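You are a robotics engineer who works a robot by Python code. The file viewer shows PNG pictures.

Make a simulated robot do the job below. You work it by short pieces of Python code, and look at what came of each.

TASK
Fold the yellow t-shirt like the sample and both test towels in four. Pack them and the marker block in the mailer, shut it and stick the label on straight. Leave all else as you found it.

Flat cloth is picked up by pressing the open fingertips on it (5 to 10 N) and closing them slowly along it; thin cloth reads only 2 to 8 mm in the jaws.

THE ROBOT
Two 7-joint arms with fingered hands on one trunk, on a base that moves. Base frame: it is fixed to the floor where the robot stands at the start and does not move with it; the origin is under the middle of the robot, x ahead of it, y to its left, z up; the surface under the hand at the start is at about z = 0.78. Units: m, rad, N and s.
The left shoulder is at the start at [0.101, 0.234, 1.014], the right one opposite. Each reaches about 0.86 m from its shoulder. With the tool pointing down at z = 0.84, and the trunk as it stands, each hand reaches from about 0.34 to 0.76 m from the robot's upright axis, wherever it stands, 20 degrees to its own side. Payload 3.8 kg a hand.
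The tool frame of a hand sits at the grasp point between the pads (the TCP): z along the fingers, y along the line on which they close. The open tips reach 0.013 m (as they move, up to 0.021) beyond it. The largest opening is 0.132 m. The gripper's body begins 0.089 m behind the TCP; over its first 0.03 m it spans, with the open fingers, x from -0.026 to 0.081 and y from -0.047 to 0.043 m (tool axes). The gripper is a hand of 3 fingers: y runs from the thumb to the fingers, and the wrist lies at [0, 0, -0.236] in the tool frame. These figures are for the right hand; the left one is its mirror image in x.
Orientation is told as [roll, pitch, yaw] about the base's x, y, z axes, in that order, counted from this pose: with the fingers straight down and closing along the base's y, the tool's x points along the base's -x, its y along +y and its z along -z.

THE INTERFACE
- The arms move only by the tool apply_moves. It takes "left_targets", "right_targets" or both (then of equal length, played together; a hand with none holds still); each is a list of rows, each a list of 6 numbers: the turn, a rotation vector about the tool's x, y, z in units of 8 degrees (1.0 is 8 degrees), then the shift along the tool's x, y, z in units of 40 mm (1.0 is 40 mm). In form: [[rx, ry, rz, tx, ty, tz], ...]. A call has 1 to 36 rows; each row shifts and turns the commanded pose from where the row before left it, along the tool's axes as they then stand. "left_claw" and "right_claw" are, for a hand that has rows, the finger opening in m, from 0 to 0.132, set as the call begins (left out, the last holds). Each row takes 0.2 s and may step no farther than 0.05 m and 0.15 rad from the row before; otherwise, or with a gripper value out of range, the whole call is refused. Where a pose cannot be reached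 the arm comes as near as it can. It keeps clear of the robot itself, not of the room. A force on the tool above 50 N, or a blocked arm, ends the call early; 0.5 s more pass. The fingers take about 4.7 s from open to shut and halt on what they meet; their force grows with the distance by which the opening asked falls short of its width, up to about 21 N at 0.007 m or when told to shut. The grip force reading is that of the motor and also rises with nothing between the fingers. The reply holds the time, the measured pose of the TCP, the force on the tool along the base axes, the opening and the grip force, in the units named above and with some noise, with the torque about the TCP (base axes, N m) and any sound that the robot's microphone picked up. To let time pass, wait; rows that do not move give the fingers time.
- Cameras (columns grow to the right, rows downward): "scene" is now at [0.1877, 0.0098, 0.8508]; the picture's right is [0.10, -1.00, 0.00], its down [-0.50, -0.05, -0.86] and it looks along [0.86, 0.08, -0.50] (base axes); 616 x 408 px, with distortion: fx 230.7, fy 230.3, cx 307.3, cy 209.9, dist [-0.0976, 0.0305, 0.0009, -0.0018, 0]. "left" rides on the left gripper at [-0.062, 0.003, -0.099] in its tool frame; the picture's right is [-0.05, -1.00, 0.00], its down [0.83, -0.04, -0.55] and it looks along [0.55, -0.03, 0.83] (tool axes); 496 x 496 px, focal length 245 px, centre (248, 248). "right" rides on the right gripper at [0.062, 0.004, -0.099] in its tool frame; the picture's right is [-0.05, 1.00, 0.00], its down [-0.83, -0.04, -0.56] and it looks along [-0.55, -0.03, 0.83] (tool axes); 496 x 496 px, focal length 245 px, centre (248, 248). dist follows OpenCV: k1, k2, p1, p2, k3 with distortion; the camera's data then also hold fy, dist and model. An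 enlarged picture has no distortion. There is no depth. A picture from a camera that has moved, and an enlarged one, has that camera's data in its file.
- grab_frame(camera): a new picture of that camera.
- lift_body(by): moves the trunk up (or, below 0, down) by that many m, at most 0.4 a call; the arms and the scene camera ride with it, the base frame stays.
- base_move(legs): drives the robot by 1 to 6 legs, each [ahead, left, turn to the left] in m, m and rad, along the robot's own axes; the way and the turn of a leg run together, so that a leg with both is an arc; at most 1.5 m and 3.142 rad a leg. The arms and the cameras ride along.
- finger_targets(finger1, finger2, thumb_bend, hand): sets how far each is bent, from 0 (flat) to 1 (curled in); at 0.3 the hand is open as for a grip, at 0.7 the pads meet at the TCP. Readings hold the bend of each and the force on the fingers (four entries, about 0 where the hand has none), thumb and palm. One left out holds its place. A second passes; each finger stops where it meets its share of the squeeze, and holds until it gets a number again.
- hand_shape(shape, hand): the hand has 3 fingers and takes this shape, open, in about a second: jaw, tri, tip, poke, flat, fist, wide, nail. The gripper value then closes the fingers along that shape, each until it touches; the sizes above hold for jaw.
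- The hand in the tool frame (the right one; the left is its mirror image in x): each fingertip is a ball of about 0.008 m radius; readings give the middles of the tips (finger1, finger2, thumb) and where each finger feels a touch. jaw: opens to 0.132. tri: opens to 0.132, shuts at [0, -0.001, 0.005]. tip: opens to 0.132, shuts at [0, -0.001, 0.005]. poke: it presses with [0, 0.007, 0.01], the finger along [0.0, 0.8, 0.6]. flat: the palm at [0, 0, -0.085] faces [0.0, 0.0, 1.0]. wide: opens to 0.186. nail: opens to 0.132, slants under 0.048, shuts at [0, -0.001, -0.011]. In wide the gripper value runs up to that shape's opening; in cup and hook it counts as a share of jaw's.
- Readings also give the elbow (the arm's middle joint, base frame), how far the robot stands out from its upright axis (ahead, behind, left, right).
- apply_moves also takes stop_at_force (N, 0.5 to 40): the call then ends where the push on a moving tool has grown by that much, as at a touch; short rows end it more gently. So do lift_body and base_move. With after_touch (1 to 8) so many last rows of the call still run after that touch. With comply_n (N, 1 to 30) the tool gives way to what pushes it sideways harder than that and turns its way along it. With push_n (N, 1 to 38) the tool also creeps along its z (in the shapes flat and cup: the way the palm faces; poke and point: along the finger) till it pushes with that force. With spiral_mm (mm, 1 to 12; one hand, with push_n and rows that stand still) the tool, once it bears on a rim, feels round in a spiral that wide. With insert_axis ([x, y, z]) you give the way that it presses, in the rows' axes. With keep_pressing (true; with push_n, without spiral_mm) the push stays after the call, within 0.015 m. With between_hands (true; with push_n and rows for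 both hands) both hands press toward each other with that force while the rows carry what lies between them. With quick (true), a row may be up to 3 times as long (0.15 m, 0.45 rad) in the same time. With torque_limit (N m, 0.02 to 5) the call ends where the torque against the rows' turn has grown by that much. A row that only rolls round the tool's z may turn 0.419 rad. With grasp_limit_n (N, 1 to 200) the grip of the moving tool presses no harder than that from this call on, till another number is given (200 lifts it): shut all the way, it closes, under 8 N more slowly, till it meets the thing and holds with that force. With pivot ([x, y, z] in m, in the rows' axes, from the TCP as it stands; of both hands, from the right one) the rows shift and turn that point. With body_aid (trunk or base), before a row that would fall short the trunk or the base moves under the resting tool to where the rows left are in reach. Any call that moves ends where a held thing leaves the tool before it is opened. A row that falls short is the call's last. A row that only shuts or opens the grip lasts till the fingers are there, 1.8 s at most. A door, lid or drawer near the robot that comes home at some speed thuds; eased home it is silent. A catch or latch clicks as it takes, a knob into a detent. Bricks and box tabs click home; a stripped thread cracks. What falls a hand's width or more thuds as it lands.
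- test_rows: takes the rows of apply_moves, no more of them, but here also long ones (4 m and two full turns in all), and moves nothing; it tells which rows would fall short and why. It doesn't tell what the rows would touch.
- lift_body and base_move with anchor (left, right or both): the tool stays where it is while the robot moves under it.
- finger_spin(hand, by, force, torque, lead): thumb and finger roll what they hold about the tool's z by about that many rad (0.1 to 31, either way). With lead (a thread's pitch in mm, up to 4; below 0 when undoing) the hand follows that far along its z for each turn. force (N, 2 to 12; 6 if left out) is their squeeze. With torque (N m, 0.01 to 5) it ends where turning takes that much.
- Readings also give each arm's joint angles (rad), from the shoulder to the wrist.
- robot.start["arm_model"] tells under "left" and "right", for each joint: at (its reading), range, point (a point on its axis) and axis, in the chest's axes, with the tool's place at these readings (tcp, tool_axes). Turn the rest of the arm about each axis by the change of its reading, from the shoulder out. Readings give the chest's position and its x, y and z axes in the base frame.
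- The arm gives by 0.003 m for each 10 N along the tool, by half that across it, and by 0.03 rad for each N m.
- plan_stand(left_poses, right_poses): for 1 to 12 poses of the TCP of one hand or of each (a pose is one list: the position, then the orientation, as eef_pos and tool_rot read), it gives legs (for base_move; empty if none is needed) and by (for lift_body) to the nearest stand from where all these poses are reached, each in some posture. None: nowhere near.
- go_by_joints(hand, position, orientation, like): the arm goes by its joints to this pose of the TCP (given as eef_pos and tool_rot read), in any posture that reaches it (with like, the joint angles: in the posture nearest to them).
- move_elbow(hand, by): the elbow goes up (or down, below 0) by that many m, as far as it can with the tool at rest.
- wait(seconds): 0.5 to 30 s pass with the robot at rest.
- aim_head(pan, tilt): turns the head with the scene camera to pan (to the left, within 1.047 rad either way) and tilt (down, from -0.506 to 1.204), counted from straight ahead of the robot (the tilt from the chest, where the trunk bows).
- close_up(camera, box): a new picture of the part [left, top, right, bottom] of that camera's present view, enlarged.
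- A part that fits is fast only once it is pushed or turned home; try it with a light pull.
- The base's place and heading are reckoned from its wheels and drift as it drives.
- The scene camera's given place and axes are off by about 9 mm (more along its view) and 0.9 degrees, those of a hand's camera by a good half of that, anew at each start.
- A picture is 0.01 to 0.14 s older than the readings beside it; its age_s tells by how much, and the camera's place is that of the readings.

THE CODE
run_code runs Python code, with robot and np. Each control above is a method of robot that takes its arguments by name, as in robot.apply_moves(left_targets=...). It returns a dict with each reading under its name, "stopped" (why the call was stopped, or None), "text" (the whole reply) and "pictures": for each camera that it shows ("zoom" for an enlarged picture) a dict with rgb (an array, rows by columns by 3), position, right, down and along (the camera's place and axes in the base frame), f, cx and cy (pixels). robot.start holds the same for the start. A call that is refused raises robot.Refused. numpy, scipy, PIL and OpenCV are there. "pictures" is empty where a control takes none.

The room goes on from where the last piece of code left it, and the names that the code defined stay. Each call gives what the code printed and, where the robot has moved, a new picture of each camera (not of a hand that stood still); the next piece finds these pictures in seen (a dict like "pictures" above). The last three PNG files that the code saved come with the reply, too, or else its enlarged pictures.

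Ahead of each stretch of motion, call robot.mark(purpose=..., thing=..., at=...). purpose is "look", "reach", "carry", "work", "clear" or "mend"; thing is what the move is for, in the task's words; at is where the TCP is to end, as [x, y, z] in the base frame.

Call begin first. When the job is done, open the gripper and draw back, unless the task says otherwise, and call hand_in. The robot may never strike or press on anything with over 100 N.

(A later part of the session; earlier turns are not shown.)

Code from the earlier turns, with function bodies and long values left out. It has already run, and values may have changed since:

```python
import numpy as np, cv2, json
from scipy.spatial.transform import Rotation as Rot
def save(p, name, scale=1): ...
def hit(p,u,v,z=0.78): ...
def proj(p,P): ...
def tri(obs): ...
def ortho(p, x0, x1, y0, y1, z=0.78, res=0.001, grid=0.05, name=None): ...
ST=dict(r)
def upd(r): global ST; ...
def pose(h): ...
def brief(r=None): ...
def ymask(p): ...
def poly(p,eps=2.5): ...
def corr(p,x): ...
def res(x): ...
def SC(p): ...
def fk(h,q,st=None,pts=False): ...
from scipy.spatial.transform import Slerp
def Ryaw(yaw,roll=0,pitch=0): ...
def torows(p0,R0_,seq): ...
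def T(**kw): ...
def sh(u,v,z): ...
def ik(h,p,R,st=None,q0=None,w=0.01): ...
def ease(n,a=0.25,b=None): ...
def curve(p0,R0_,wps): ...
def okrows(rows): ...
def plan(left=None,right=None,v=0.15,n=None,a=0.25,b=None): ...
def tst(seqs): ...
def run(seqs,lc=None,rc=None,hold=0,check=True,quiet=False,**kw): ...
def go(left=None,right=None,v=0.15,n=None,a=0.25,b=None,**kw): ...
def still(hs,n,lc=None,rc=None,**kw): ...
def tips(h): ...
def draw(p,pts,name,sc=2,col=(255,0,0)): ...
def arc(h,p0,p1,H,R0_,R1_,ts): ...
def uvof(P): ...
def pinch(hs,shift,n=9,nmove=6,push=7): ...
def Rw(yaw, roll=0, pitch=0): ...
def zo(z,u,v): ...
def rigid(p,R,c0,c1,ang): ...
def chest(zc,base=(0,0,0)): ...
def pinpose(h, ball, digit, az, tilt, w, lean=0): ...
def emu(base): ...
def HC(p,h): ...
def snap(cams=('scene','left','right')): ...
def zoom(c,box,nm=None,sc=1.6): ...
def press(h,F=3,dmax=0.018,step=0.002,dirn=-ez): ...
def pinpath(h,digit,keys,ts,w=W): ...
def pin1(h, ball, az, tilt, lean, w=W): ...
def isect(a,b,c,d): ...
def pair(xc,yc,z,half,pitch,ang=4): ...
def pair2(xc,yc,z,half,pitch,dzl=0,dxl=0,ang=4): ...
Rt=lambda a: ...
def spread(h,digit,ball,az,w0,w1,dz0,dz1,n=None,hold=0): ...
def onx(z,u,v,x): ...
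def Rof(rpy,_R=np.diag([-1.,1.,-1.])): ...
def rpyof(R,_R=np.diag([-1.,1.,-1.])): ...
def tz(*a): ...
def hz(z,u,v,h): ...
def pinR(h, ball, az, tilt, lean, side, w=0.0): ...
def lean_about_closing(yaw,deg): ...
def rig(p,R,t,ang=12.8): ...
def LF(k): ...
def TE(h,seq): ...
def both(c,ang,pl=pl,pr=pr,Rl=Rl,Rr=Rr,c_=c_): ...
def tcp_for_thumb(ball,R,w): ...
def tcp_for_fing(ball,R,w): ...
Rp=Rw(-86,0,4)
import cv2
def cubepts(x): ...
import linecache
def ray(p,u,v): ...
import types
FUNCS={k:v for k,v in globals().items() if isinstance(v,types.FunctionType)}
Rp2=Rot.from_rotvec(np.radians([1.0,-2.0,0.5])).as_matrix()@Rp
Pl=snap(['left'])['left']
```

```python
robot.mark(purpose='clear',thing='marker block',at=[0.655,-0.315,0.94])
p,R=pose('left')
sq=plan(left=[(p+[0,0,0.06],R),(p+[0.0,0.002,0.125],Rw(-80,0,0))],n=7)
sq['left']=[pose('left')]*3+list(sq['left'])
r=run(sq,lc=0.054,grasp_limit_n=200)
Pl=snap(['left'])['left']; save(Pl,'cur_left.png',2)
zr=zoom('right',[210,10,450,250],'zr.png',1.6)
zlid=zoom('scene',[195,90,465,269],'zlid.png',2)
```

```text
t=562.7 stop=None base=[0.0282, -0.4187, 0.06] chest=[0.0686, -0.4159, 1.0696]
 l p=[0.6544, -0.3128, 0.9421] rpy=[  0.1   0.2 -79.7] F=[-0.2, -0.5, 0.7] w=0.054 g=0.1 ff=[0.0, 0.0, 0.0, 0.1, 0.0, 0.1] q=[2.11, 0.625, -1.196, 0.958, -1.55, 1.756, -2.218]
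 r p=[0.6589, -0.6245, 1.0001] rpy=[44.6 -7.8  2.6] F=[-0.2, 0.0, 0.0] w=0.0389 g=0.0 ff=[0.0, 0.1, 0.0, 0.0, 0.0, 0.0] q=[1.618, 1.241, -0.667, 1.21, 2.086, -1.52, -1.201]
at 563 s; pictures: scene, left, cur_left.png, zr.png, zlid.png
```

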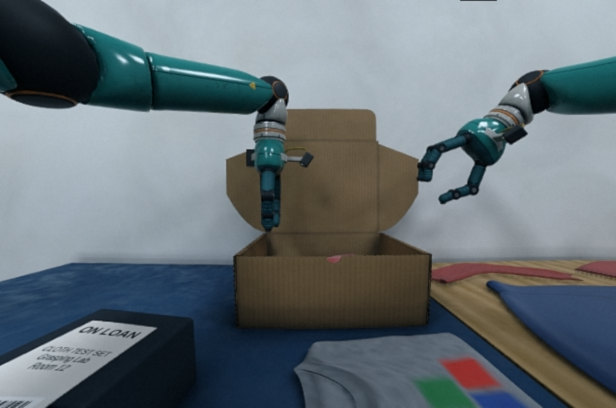

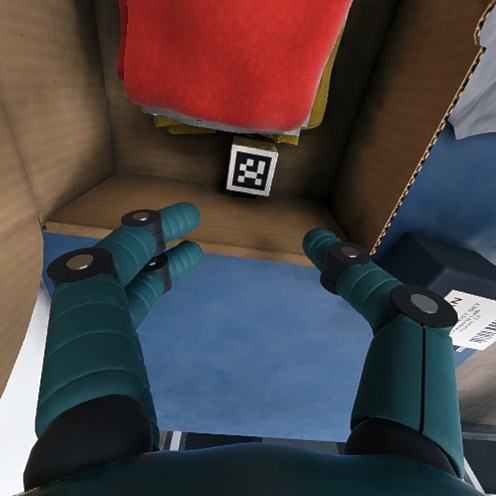

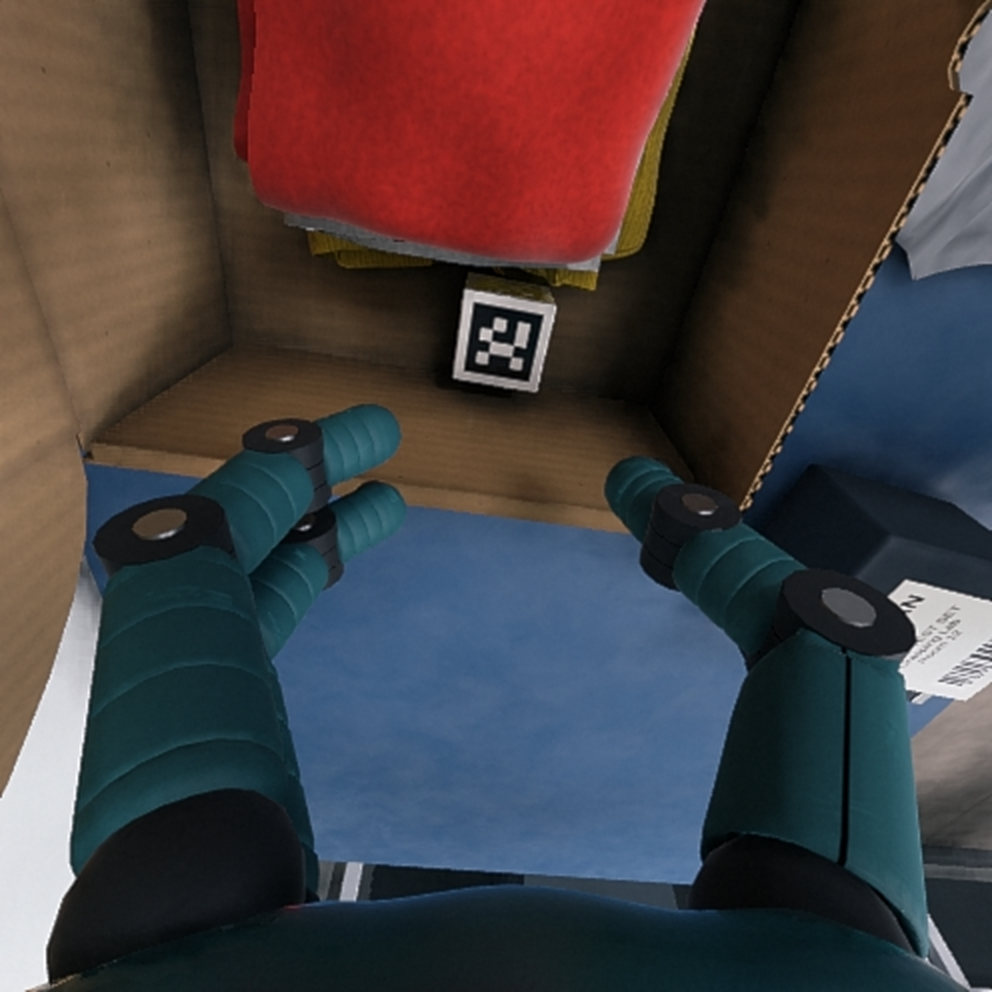

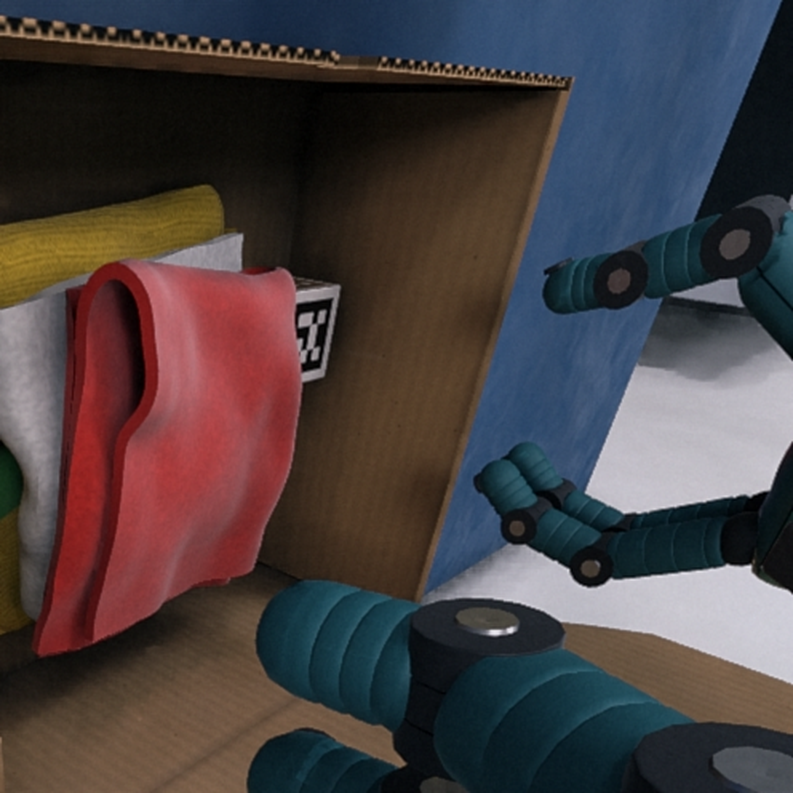

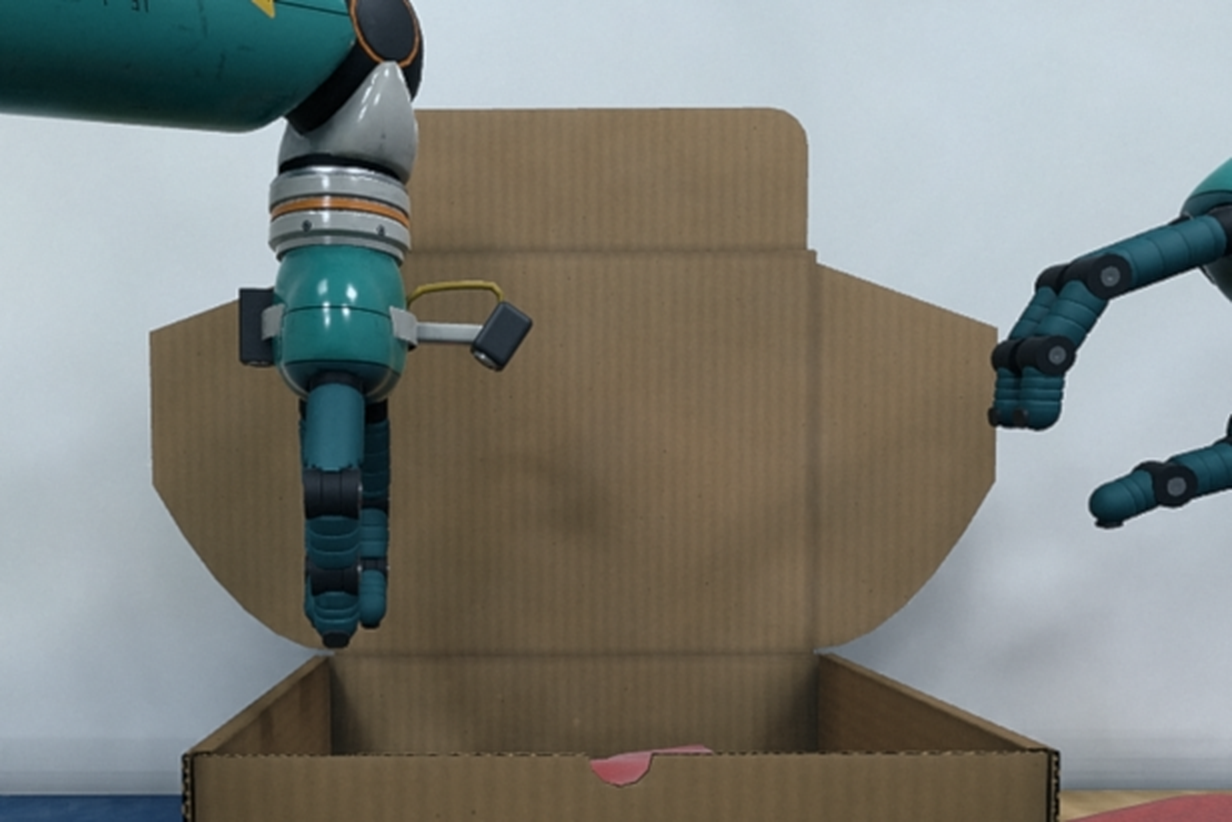

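```python
print([hit(Pl,u/2,v/2,0.8235).round(4).tolist() for u,v in [(465,289),(556,304),(539,392),(453,379)]])
print([hit(Pl,u/2,v/2,0.784).round(4).tolist() for u,v in [(232,346),(440,375),(645,403)]])
Pr=snap(['right'])['right']; save(Pr,'cur_right.png',2)
Ps=snap(['scene'])['scene']
print(Ps['position'],Ps['along'])
```

```text
[[0.6736, -0.3314, 0.8235], [0.6352, -0.3344, 0.8235], [0.6313, -0.2952, 0.8235], [0.6714, -0.2921, 0.8235]]
[[0.7872, -0.2677, 0.784], [0.6788, -0.2774, 0.784], [0.5649, -0.2879, 0.784]]
[ 0.2276 -0.4171  0.9756] [ 0.9968  0.0694 -0.0397]
at 563 s; pictures: cur_right.png
```

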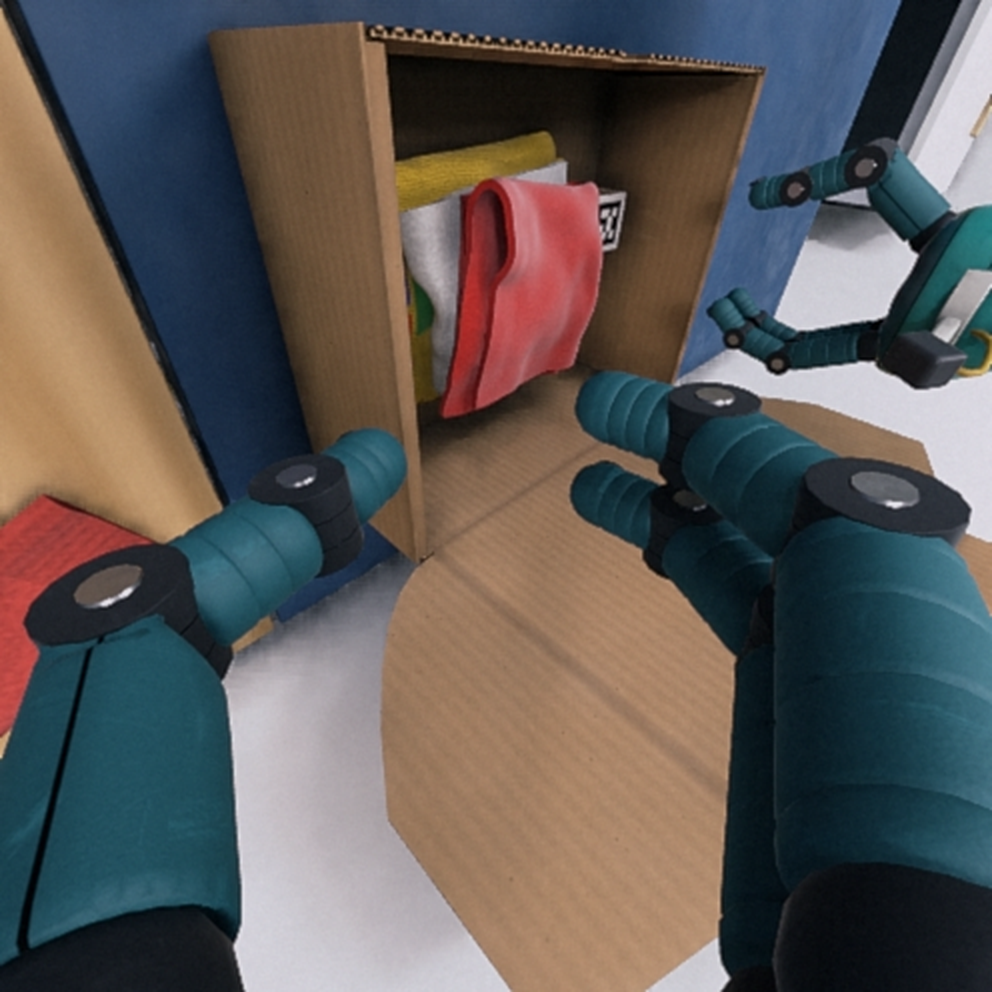

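```python
def t2(a,b): return tri([(zlid,a[0]/2,a[1]/2),(Pr,b[0]/2,b[1]/2)])
print('R flap low',t2((996,480),(388,820)))
print('R hinge',t2((818,652),(433,555)))
print('BR outer',t2((832,651),(418,561)))
print('L flap low',t2((153,482),(812,403)))
print('L flap up',t2((150,332),(921,442)))
print('FR outer',t2((1059,751),(361,23)))
print('FL outer',t2((182,755),(765,69)))
print('FR bottom',hit(Pr,210/2,32/2,0.781))
print('wall base', hit(Pr,275/2,620/2,0.781), hit(Pr,395/2,555/2,0.781), hit(Pr,720/2,352/2,0.781))
print(ST.get('chest_pos') if isinstance(ST,dict) else '')
print([k for k in ST])
```

```text
R flap low (array([ 0.8184, -0.6595,  0.9937]), [0.3217865039658348, 0.4626447246733439])
R hinge (array([ 0.809 , -0.5573,  0.8954]), [0.5524834021847312, 0.5091371135016749])
BR outer (array([ 0.8096, -0.5664,  0.8947]), [0.8861325280466783, 0.8010069204427109])
L flap low (array([ 0.7793, -0.1789,  0.9925]), [2.333330647635071, 1.6315007212868673])
L flap up (array([ 0.7799, -0.1782,  1.079 ]), [0.9341562644472201, 0.7995458397022684])
FR outer (array([ 0.5736, -0.5818,  0.8937]), [1.2580084405536123, 1.498829025581356])
FL outer (array([ 0.5537, -0.2844,  0.8937]), [1.220531814884883, 0.6878600006131891])
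FR bottom [ 0.573  -0.5834  0.781 ]
wall base [ 0.924  -0.6256  0.781 ] [ 0.925  -0.5096  0.781 ] [0.8699 0.1491 0.781 ]
None
['stopped', 'text', 'clock', 'left_eef_pos', 'left_tool_rot', 'left_force', 'left_ft_torque', 'left_width', 'left_gripper_force', 'left_shape', 'left_bend', 'left_finger forces', 'left_fingertips', 'left_joint angles', 'left_elbow', 'right_eef_pos', 'right_tool_rot', 'right_force', 'right_ft_torque', 'right_width', 'right_gripper_force', 'right_shape', 'right_bend', 'right_finger forces', 'right_fingertips', 'right_joint angles', 'right_elbow', 'trunk travel left (down, up)', 'robot x, y, heading', 'stands out', 'chest position', 'chest axes', 'head pan, tilt', 'pictures', 'taken', "left joints allow a turn about the tool's z of", "right joints allow a turn about the tool's z of", 'left_mean force', 'right_mean force', 'stopped in row 6 (right hand)', 'stopped in row 4 (left hand)', 'stops so far', 'stopped in leg 1', 'right_touch', 'stopped in row 6 (left hand)', 'stopped in row 3 (right hand)', 'stopped in row 5 (left hand)', 'stopped in row 8 (right hand)', 'stopped in row 1 (left hand)', 'stopped in row 8 (left hand)', 'left_touch', 'stopped in row 7 (left hand)']
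at 563 s; pictures: none, as the robot has not moved
```

```python
BH=np.array([0.7985,-0.418,0.8955]); _a=np.radians(4.2)
bx=np.array([np.cos(_a),np.sin(_a),0]); by=np.array([-np.sin(_a),np.cos(_a),0]); bz=np.array([0,0,1.])
HW=0.1392; LL=0.228; TK=0.078
def lidax(al):
    a=np.radians(al); return -bx*np.cos(a)+bz*np.sin(a), -bx*np.sin(a)-bz*np.cos(a)
def flapax(h,al,ph):
    sd=1 if h=='left' else -1; l_,n_=lidax(al); f=np.radians(ph)
    d_=sd*by*np.cos(f)+n_*np.sin(f); no=sd*by*np.sin(f)-n_*np.cos(f)   # outer normal
    return l_,d_,no
def flappt(h,al,ph,s_,d):
    sd=1 if h=='left' else -1; l_,d_,no=flapax(h,al,ph)
    return BH+sd*HW*by+s_*l_+d*d_
def flappose(h,al,ph,beta,gam,s_=0.165,d=0.078,back=0.0):
    l_,d_,no=flapax(h,al,ph); b=np.radians(beta); g=np.radians(gam)
    m=np.cos(b)*d_+np.sin(b)*l_
    z_=-(np.cos(g)*m-np.sin(g)*no); yo=np.cos(g)*no+np.sin(g)*m
    y_=yo if h=='left' else -yo
    R=np.stack([np.cross(y_,z_),y_,z_],1)
    p=flappt(h,al,ph,s_,d)+back*m-0.0045*z_+(np.array([0,0,0.003]) if h=='left' else 0)
    return p,R
cp=np.array(ST['chest position']); print(cp,ST['chest axes'],ST['trunk travel left (down, up)'])
A_=np.array(ST['chest axes']).reshape(3,3)
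for sd in (1,-1): print(cp+A_.T@np.array([0.0368,sd*0.2335,0.0305]))
for beta,gam in [(45,30),(35,25),(25,25),(45,25)]:
    print(beta,gam)
    for h in ('left','right'):
        W_=[flappose(h,90,0,beta,gam,back=0.07),flappose(h,90,0,beta,gam),flappose(h,90,30,beta,25),flappose(h,90,60,beta,15),flappose(h,90,99,beta,0),flappose(h,65,99,50,0),flappose(h,40,99,50,0)]
        print('  ',h,[rpyof(w[1]).round(0).tolist() for w in W_[1:2]],T(**{h:W_}).split('\n')[:3])
```

```text
[ 0.0686 -0.4159  1.0696] [[0.8876, 0.0539, -0.4575], [-0.0606, 0.9982, 0.0], [0.4566, 0.0278, 0.8892]] [-0.37, 0.111]
[ 0.101  -0.18    1.0799]
[ 0.1293 -0.6461  1.0799]
45 30
   left [[1.0, -1.0, -1.0]] ['every row is in reach', 'left fingertips at the last pose, as now bent (base frame): [[0.609, -0.268, 0.953], [0.609, -0.272, 0.929], [0.62, -0.339, 0.95]]']
   right [[-1.0, -1.0, 2.0]] ['right hand would fall short: row 1 (row 1: the arm is stretched; short by 0.024 m and 0.175 rad; another posture of the arm reaches the last pose; with body_aid the robot looks for a place from which the rows are in reach)', 'right fingertips at the last pose, as now bent (base frame): [[0.634, -0.53, 0.934], [0.634, -0.533, 0.958], [0.631, -0.586, 0.939]]']
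35 25
   left [[0.0, -1.0, -1.0]] ['every row is in reach', 'left fingertips at the last pose, as now bent (base frame): [[0.609, -0.268, 0.953], [0.609, -0.272, 0.929], [0.62, -0.339, 0.95]]']
   right [[-0.0, -1.0, 2.0]] ['right hand would fall short: row 1, 2 (row 1: the arm is stretched; short by 0.05 m and 0.367 rad; another posture of the arm reaches the last pose; with body_aid the robot looks for a place from which the rows are in reach)', 'right fingertips at the last pose, as now bent (base frame): [[0.634, -0.53, 0.934], [0.634, -0.533, 0.958], [0.631, -0.586, 0.939]]']
25 25
   left [[0.0, -1.0, -1.0]] ['every row is in reach', 'left fingertips at the last pose, as now bent (base frame): [[0.609, -0.268, 0.953], [0.609, -0.272, 0.929], [0.62, -0.339, 0.95]]']
   right [[-0.0, -1.0, 2.0]] ['right hand would fall short: row 1, 2 (row 1: the arm is stretched; short by 0.046 m and 0.332 rad; another posture of the arm reaches the last pose; with body_aid the robot looks for a place from which the rows are in reach)', 'right fingertips at the last pose, as now bent (base frame): [[0.634, -0.53, 0.934], [0.634, -0.533, 0.958], [0.631, -0.586, 0.939]]']
45 25
   left [[0.0, -1.0, -1.0]] ['every row is in reach', 'left fingertips at the last pose, as now bent (base frame): [[0.609, -0.268, 0.953], [0.609, -0.272, 0.929], [0.62, -0.339, 0.95]]']
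   right [[-0.0, -1.0, 2.0]] ['right hand would fall short: row 1, 2 (row 1: the arm is stretched; short by 0.055 m and 0.401 rad; another posture of the arm reaches the last pose; with body_aid the robot looks for a place from which the rows are in reach)', 'right fingertips at the last pose, as now bent (base frame): [[0.634, -0.53, 0.934], [0.634, -0.533, 0.958], [0.631, -0.586, 0.939]]']
at 563 s; pictures: scene
```

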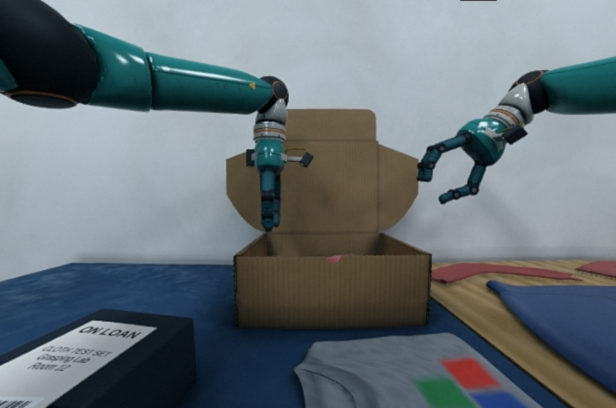

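```python
def rp(R): return np.degrees(rpyof(R)).round(0).tolist()
def shf(w,dv): return (w[0]+np.array(dv),w[1])
for beta,gam in [(40,35),(35,38)]:
    print(beta,gam)
    for h in ('left','right'):
        pre=flappose(h,90,0,beta,gam,back=0.05)
        W_=[shf(pre,-0.07*bx),pre,flappose(h,90,0,beta,gam),flappose(h,90,30,beta,28),flappose(h,90,60,beta,15),flappose(h,90,99,45,0),flappose(h,65,99,50,0),flappose(h,40,99,50,0)]
        print('  ',h,T(**{h:W_}).split('\n')[0])
        for w in W_: print('      ',w[0].round(3),rp(w[1]),'wrist',(w[0]-0.236*w[1][:,2]).round(3))
```

```text
40 35
   left every row is in reach
       [ 0.707 -0.166  1.098] [35.0, -50.0, -86.0] wrist [ 0.561 -0.028  1.222]
       [ 0.777 -0.161  1.098] [35.0, -50.0, -86.0] wrist [ 0.631 -0.023  1.222]
       [ 0.78  -0.199  1.066] [35.0, -50.0, -86.0] wrist [ 0.634 -0.061  1.19 ]
       [ 0.741 -0.213  1.066] [28.0, -50.0, -56.0] wrist [ 0.56  -0.144  1.2  ]
       [ 0.715 -0.245  1.066] [15.0, -50.0, -26.0] wrist [ 0.531 -0.224  1.213]
       [ 0.709 -0.298  1.067] [-0.0, -45.0, 13.0] wrist [ 0.547 -0.336  1.234]
       [ 0.646 -0.302  1.017] [-9.0, -64.0, 20.0] wrist [ 0.436 -0.342  1.118]
       [ 0.609 -0.305  0.946] [-87.0, -83.0, 97.0] wrist [ 0.377 -0.346  0.947]
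   right every row is in reach
       [ 0.745 -0.681  1.095] [-35.0, -50.0, 94.0] wrist [ 0.621 -0.839  1.219]
       [ 0.815 -0.676  1.095] [-35.0, -50.0, 94.0] wrist [ 0.691 -0.833  1.219]
       [ 0.812 -0.638  1.063] [-35.0, -50.0, 94.0] wrist [ 0.688 -0.795  1.187]
       [ 0.772 -0.629  1.063] [-28.0, -50.0, 64.0] wrist [ 0.602 -0.724  1.197]
       [ 0.741 -0.602  1.063] [-15.0, -50.0, 34.0] wrist [ 0.562 -0.649  1.21 ]
       [ 0.728 -0.55   1.064] [0.0, -45.0, -5.0] wrist [ 0.562 -0.536  1.231]
       [ 0.665 -0.555  1.014] [9.0, -64.0, -12.0] wrist [ 0.451 -0.547  1.115]
       [ 0.628 -0.557  0.943] [87.0, -83.0, -89.0] wrist [ 0.392 -0.551  0.944]
35 38
   left every row is in reach
       [ 0.707 -0.163  1.094] [38.0, -55.0, -86.0] wrist [ 0.551 -0.022  1.201]
       [ 0.777 -0.158  1.094] [38.0, -55.0, -86.0] wrist [ 0.621 -0.017  1.201]
       [ 0.78  -0.199  1.066] [38.0, -55.0, -86.0] wrist [ 0.624 -0.057  1.172]
       [ 0.741 -0.213  1.066] [28.0, -55.0, -56.0] wrist [ 0.553 -0.134  1.185]
       [ 0.714 -0.245  1.066] [15.0, -55.0, -26.0] wrist [ 0.52  -0.218  1.197]
       [ 0.709 -0.298  1.067] [-0.0, -45.0, 13.0] wrist [ 0.547 -0.336  1.234]
       [ 0.646 -0.302  1.017] [-9.0, -64.0, 20.0] wrist [ 0.436 -0.342  1.118]
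       [ 0.609 -0.305  0.946] [-87.0, -83.0, 97.0] wrist [ 0.377 -0.346  0.947]
   right every row is in reach
       [ 0.745 -0.684  1.091] [-38.0, -55.0, 94.0] wrist [ 0.611 -0.846  1.198]
       [ 0.815 -0.679  1.091] [-38.0, -55.0, 94.0] wrist [ 0.681 -0.841  1.198]
       [ 0.812 -0.638  1.063] [-38.0, -55.0, 94.0] wrist [ 0.678 -0.8    1.169]
       [ 0.771 -0.629  1.063] [-28.0, -55.0, 64.0] wrist [ 0.597 -0.735  1.182]
       [ 0.741 -0.602  1.063] [-15.0, -55.0, 34.0] wrist [ 0.552 -0.656  1.194]
       [ 0.728 -0.55   1.064] [0.0, -45.0, -5.0] wrist [ 0.562 -0.536  1.231]
       [ 0.665 -0.555  1.014] [9.0, -64.0, -12.0] wrist [ 0.451 -0.547  1.115]
       [ 0.628 -0.557  0.943] [87.0, -83.0, -89.0] wrist [ 0.392 -0.551  0.944]
at 563 s; pictures: scene
```

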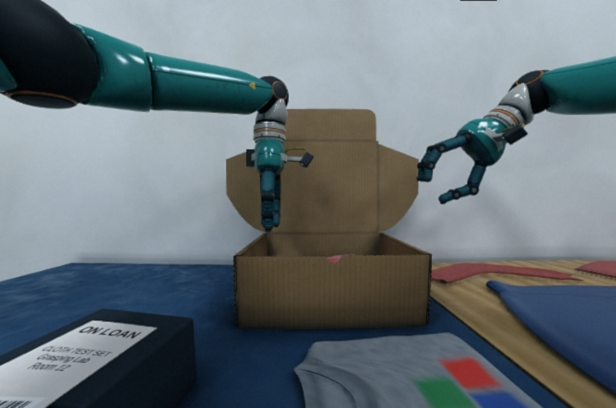

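```python
BETA,GAM=40,35
preL=flappose('left',90,0,BETA,GAM,back=0.05); preR=flappose('right',90,0,BETA,GAM,back=0.05)
Rm_=Slerp([0,1],Rot.from_matrix([pose('left')[1],preL[1]]))([0.45]).as_matrix()[0]
Rm2=Slerp([0,1],Rot.from_matrix([pose('right')[1],preR[1]]))([0.8]).as_matrix()[0]
wl=[(np.array([0.668,-0.255,1.015]),Rm_),(np.array([0.72,-0.170,1.085]),preL[1]),preL]
wr=[(np.array([0.755,-0.675,1.078]),Rm2),preR]
sq=plan(left=wl,right=wr,n=15,b=0.35)
print(len(sq['left']),tst(sq))
robot.mark(purpose='reach',thing='mailer side flaps',at=flappose('left',90,0,BETA,GAM)[0].tolist())
r=run(sq,lc=0.034,rc=0.034)
print(tips('left'),tips('right'),ST['left_elbow'],ST['right_elbow'])
P=snap(); save(P['left'],'cur_left.png',1.6); save(P['right'],'cur_right.png',1.6)
zlid=zoom('scene',[160,70,500,295],'zlid.png',2)
```

```text
15 ['every row is in reach']
t=566.2 stop=None base=[0.0282, -0.4187, 0.06] chest=[0.0686, -0.416, 1.0696]
 l p=[0.7777, -0.1612, 1.0966] rpy=[ 34.6 -50.1 -85.8] F=[0.0, -0.2, 0.6] w=0.0328 g=0.1 ff=[0.0, 0.0, 0.1, 0.0, 0.0, 0.0] q=[1.85, 1.066, -0.714, 0.99, -1.342, 1.127, -2.55]
 r p=[0.8148, -0.6757, 1.0945] rpy=[-34.9 -49.8  94.2] F=[-0.4, -0.2, 0.0] w=0.0335 g=0.1 ff=[0.0, 0.0, 0.0, 0.0, 0.0, 0.0] q=[1.887, 1.028, -0.522, 0.613, 1.751, -1.351, -2.883]
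[[ 0.8016 -0.1601  1.1115]
 [ 0.8002 -0.1441  1.0932]
 [ 0.7597 -0.1768  1.0846]] [[ 0.7969 -0.6707  1.0732]
 [ 0.7963 -0.6554  1.0926]
 [ 0.8396 -0.6828  1.1014]] [0.3619, 0.0109, 1.0992] [0.4159, -0.7948, 1.1089]
at 566 s; pictures: scene, right, left, cur_left.png, cur_right.png, zlid.png
```

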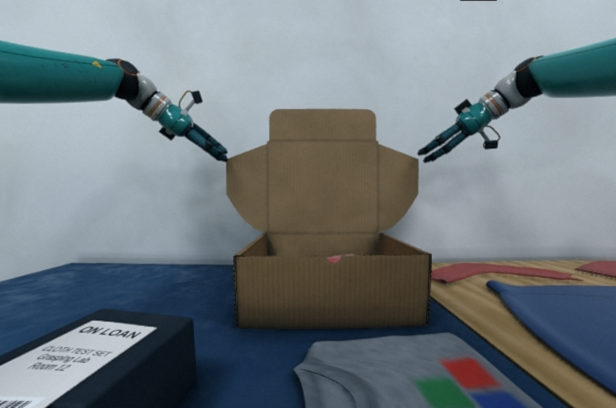

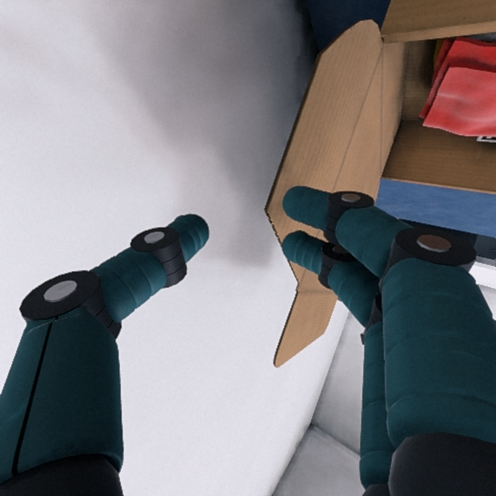

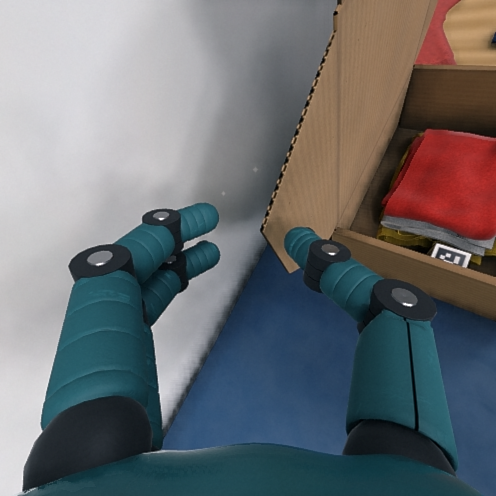

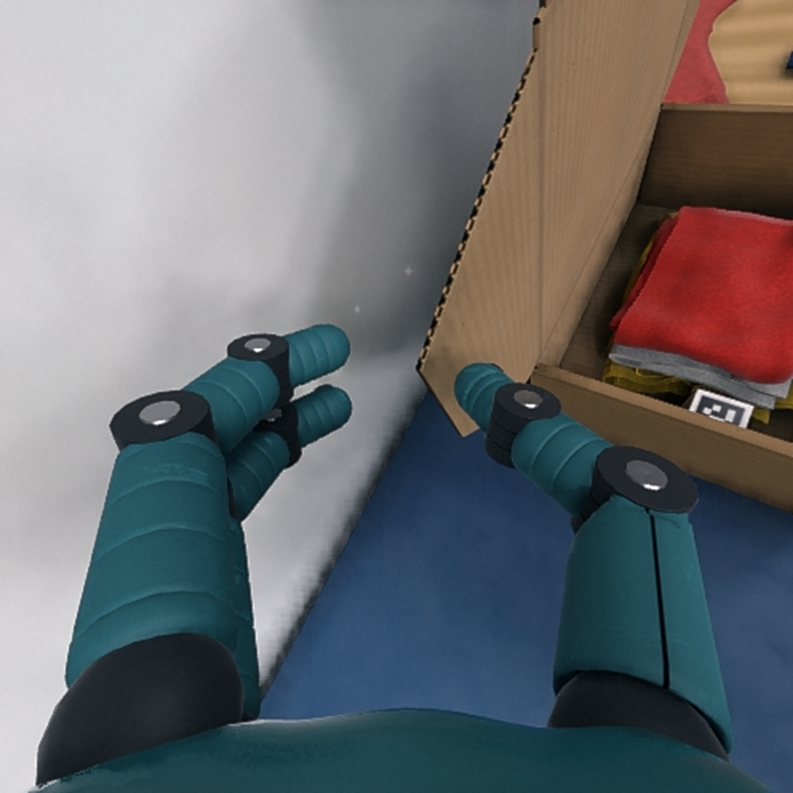

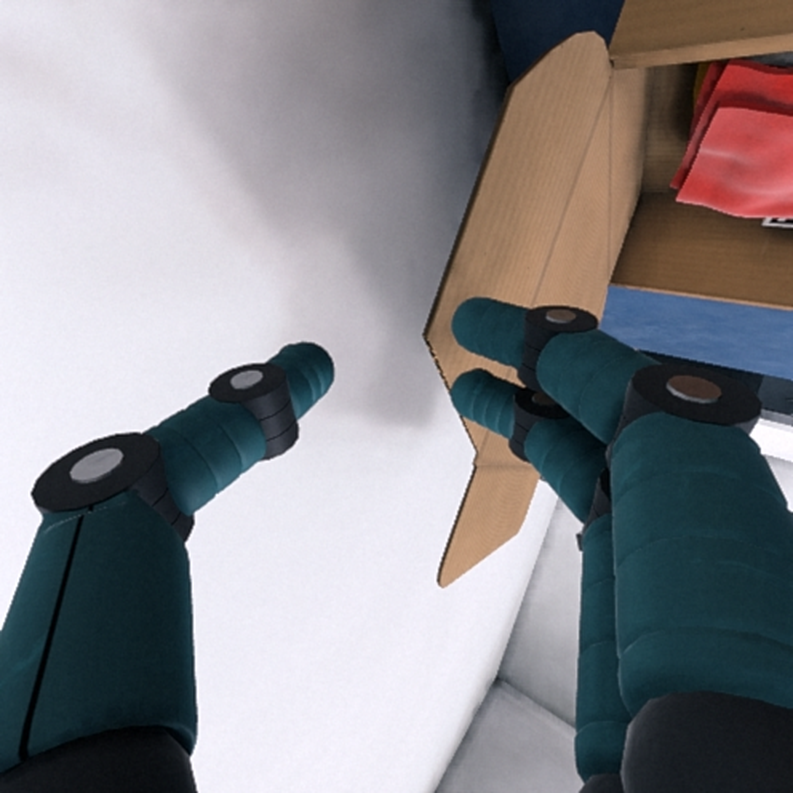

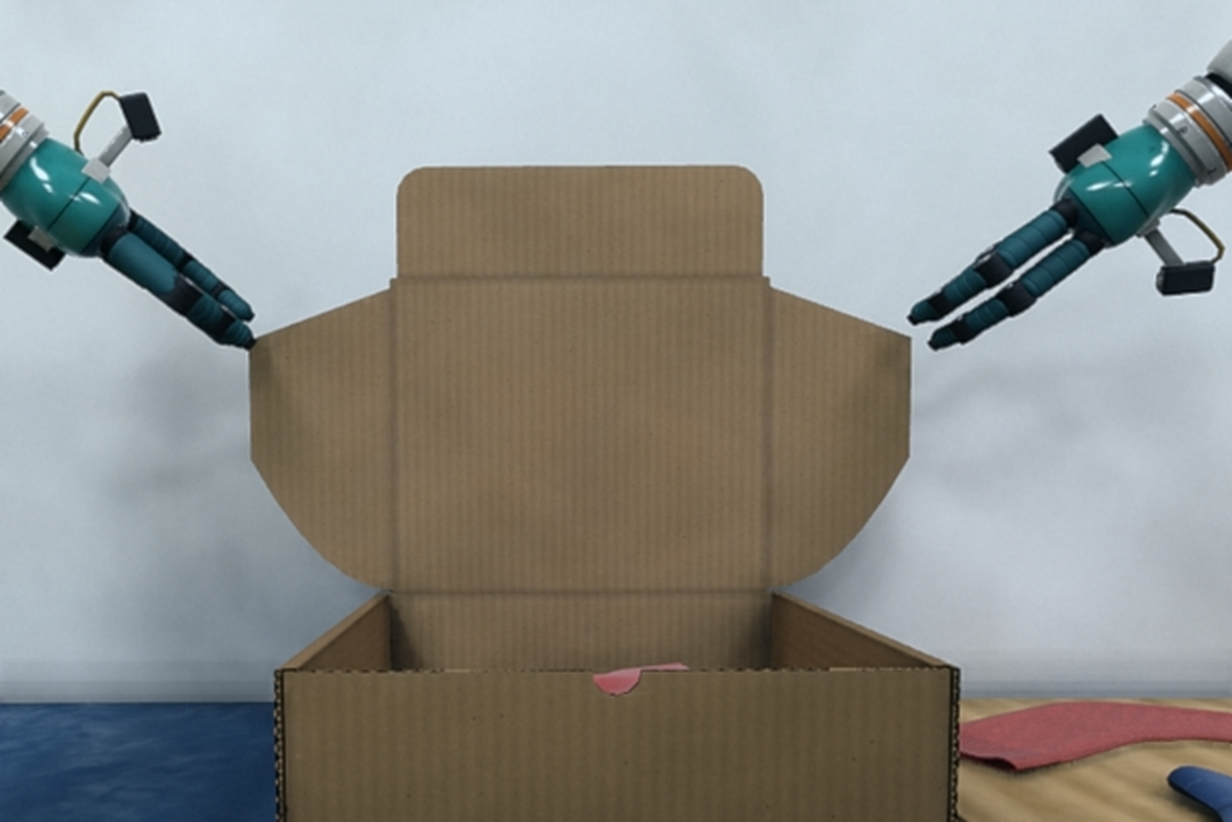

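```python
def t3(h,a,b): return tri([(zlid,a[0]/2,a[1]/2),(P[h],b[0]/1.6,b[1]/1.6)])
def inbox(X): 
    q=np.array(X)-BH; return np.array([-q@bx,q@by,q[2]]).round(4)
for nm,h,a,b in [('R top','right',(911,338),(425,336)),('R low','right',(910,457),(509,86)),('R crease top','right',(769,279),(475,464)),('R hinge','right',(771,591),(611,58)),('L top','left',(250,343),(419,368)),('L low','left',(251,459),(464,436)),('L crease top','left',(390,288),(535,48)),('L hinge','left',(391,592),(538,364))]:
    X,e_=t3(h,a,b); print(nm,X.round(4),'u,v,z',inbox(X),np.round(e_,1))
for h in ('left','right'): print(h,[inbox(t_).tolist() for t_ in tips(h)])
```

```text
R top [ 0.8175 -0.6589  1.0792] u,v,z [-0.0013 -0.2417  0.1837] [0.1 0.3]
R low [ 0.8179 -0.6603  0.9917] u,v,z [-0.0016 -0.2431  0.0962] [0.8 2.9]
R crease top [ 0.8093 -0.5549  1.1226] u,v,z [-0.0008 -0.1373  0.2271] [0.1 0.1]
R hinge [ 0.8111 -0.5617  0.8904] u,v,z [-0.002  -0.1442 -0.0051] [3.5 7.9]
L top [ 0.7864 -0.1756  1.0793] u,v,z [-0.0057  0.2426  0.1838] [0.1 0.3]
L low [ 0.785  -0.1753  0.9942] u,v,z [-0.0043  0.2431  0.0987] [0.1 0.1]
L crease top [ 0.7934 -0.278   1.1171] u,v,z [-0.0052  0.14    0.2216] [1.2 4.7]
L hinge [ 0.7932 -0.2744  0.8938] u,v,z [-0.0052  0.1436 -0.0017] [1.7 1.9]
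left [[-0.0219, 0.257, 0.216], [-0.0218, 0.2731, 0.1977], [0.021, 0.2434, 0.1891]]
right [[0.0201, -0.2519, 0.1777], [0.0196, -0.2366, 0.1971], [-0.0216, -0.2671, 0.2059]]
at 566 s; pictures: none, as the robot has not moved
```

```python
OFF={'left':0.005*bx,'right':0.001*bx}
def FP(h,al,ph,beta,gam,**k): return shf(flappose(h,al,ph,beta,gam,**k),OFF[h])
r=go(left=[FP('left',90,0,BETA,GAM,back=0.028),FP('left',90,0,BETA,GAM)],right=[FP('right',90,0,BETA,GAM,back=0.028),FP('right',90,0,BETA,GAM)],n=5,lc=0.022,rc=0.022)
r=still(['left','right'],5,lc=0.0,rc=0.0,grasp_limit_n=12)
for h in ('left','right'): print(h,[inbox(t_).tolist() for t_ in tips(h)],ST[h+'_ft_torque'])
P=snap(); save(P['left'],'cur_left.png',1.6); save(P['right'],'cur_right.png',1.6)
zlid=zoom('scene',[160,70,500,295],'zlid.png',2)
```

```text
t=567.7 stop=None base=[0.0282, -0.4187, 0.06] chest=[0.0687, -0.416, 1.0696]
 l p=[0.7854, -0.1981, 1.066] rpy=[ 35.3 -50.1 -85.8] F=[0.2, -0.3, 0.5] w=0.023 g=0.1 ff=[0.0, 0.1, 0.0, 0.1, 0.0, 0.0] q=[1.803, 1.03, -0.744, 1.079, -1.4, 1.023, -2.468]
 r p=[0.8137, -0.6375, 1.0631] rpy=[-34.9 -50.3  94.2] F=[-0.1, 0.2, 0.3] w=0.0223 g=0.0 ff=[0.1, 0.0, 0.1, 0.1, 0.0, 0.1] q=[1.752, 1.025, -0.503, 0.833, 1.74, -1.241, -2.758]
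t=569.8 stop=None base=[0.0282, -0.4187, 0.06] chest=[0.0688, -0.4159, 1.0695]
 l p=[0.7856, -0.1982, 1.0657] rpy=[ 35.2 -50.2 -85.8] F=[-0.1, -1.8, 0.3] w=0.0029 g=11.8 ff=[4.5, 4.6, 0.0, 0.0, 9.4, 0.0] q=[1.803, 1.028, -0.744, 1.075, -1.398, 1.025, -2.47]
 r p=[0.8136, -0.6368, 1.0632] rpy=[-34.6 -50.3  94.2] F=[-0.7, 1.5, 0.2] w=0.0064 g=12.3 ff=[4.9, 4.1, 0.1, 0.1, 8.4, 0.0] q=[1.758, 1.021, -0.503, 0.824, 1.742, -1.248, -2.763]
left [[-0.0117, 0.2115, 0.1789], [-0.0119, 0.2275, 0.1614], [0.0033, 0.2127, 0.1639]] [0.0, 0.08, -0.04]
right [[0.0072, -0.2191, 0.152], [0.0073, -0.2032, 0.1708], [-0.0076, -0.2208, 0.1687]] [-0.02, 0.16, 0.13]
at 570 s; pictures: scene, right, left, cur_left.png, cur_right.png, zlid.png
```

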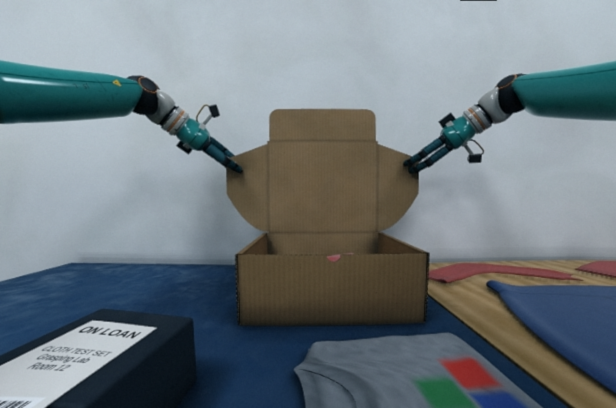

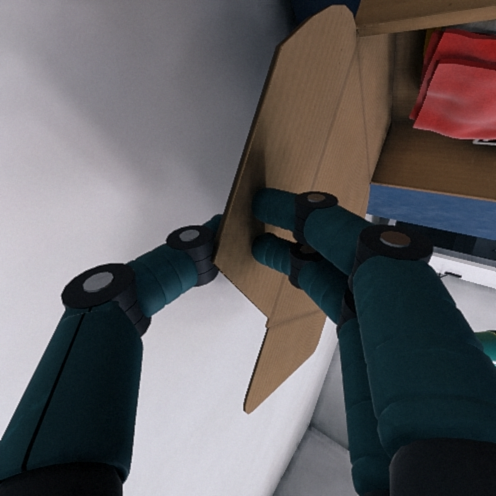

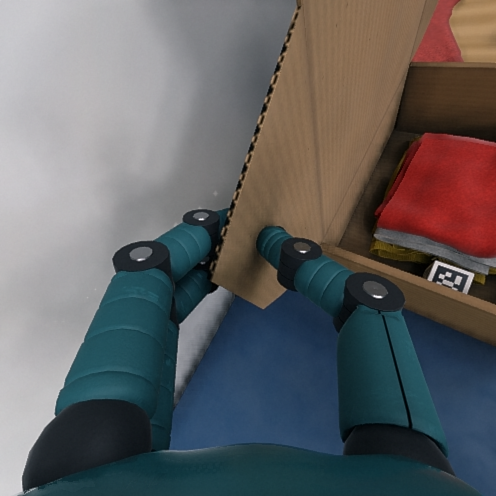

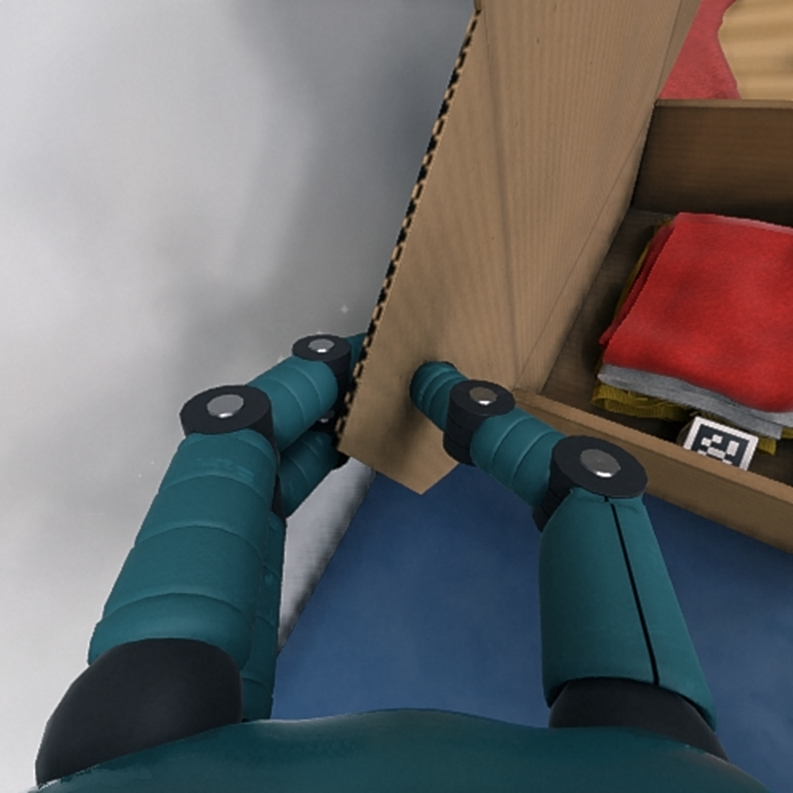

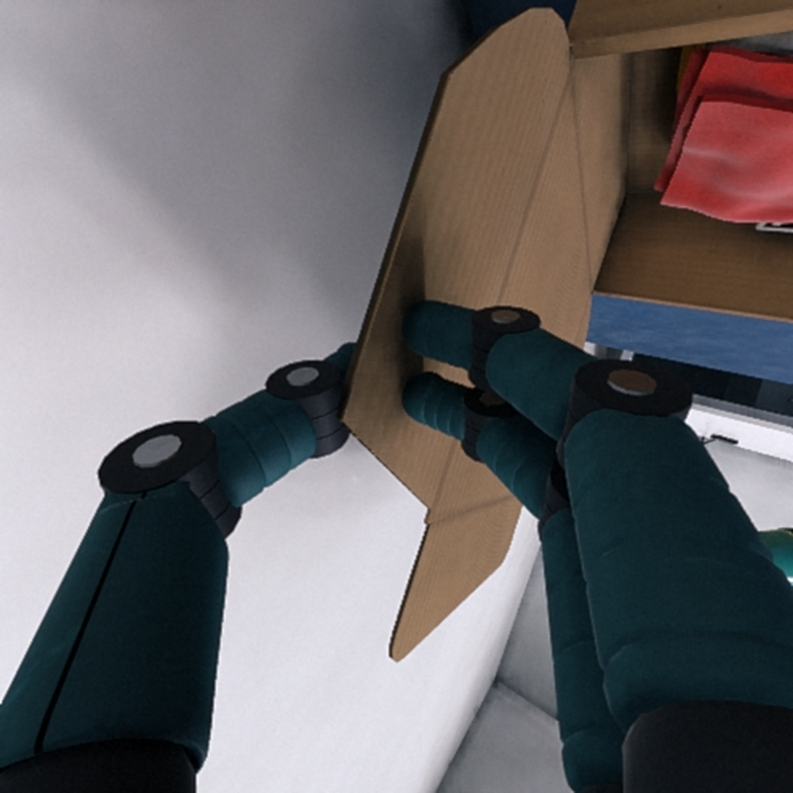

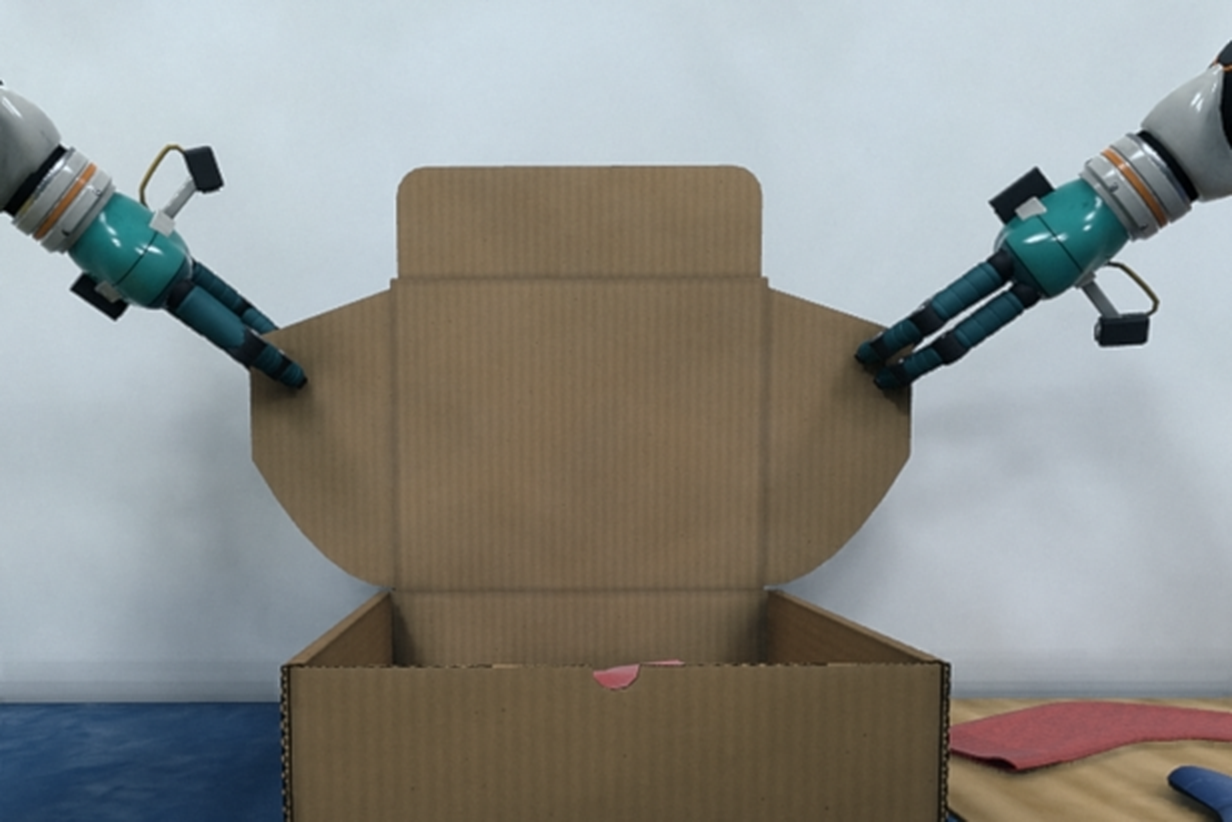

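```python
def gam_of(ph): return float(np.interp(ph,[0,30,60,99],[35,28,16,0]))
def beta_of(ph): return float(np.interp(ph,[0,60,99],[40,40,42]))
robot.mark(purpose='work',thing='mailer side flaps (fold in)',at=FP('left',90,99,42,0)[0].tolist())
phs=50*ease(9,0.25,0.25)
sq={h:[FP(h,90,f,beta_of(f),gam_of(f)) for f in phs] for h in ('left','right')}
r=run(sq)
for h in ('left','right'): print(h,[inbox(t_).tolist() for t_ in tips(h)],ST[h+'_ft_torque'])
P=snap(); save(P['left'],'cur_left.png',1.6); save(P['right'],'cur_right.png',1.6)
zlid=zoom('scene',[160,70,500,295],'zlid.png',2)
```

```text
t=572.0 stop=None base=[0.0282, -0.4187, 0.06] chest=[0.0682, -0.4161, 1.0722]
 l p=[0.7261, -0.2302, 1.0656] rpy=[ 20.3 -49.8 -35.8] F=[-0.4, 2.7, 0.9] w=0.0029 g=11.7 ff=[4.1, 7.0, 0.0, 0.0, 9.3, 0.0] q=[1.908, 1.117, -0.963, 1.672, -2.089, 1.208, -1.047]
 r p=[0.7498, -0.6142, 1.0632] rpy=[-20.7 -50.3  44.3] F=[-0.1, -2.7, 0.3] w=0.0057 g=11.8 ff=[3.8, 2.1, 0.0, 0.1, 8.4, 0.1] q=[1.679, 1.257, -0.707, 1.665, 1.145, -1.164, -1.302]
left [[0.0469, 0.1917, 0.1786], [0.0572, 0.2044, 0.1601], [0.0606, 0.183, 0.1663]] [0.12, 0.17, -0.03]
right [[0.0692, -0.1896, 0.1537], [0.057, -0.1806, 0.1734], [0.0572, -0.1987, 0.1673]] [0.01, 0.06, -0.02]
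at 572 s; pictures: scene, right, left, cur_left.png, cur_right.png, zlid.png
```

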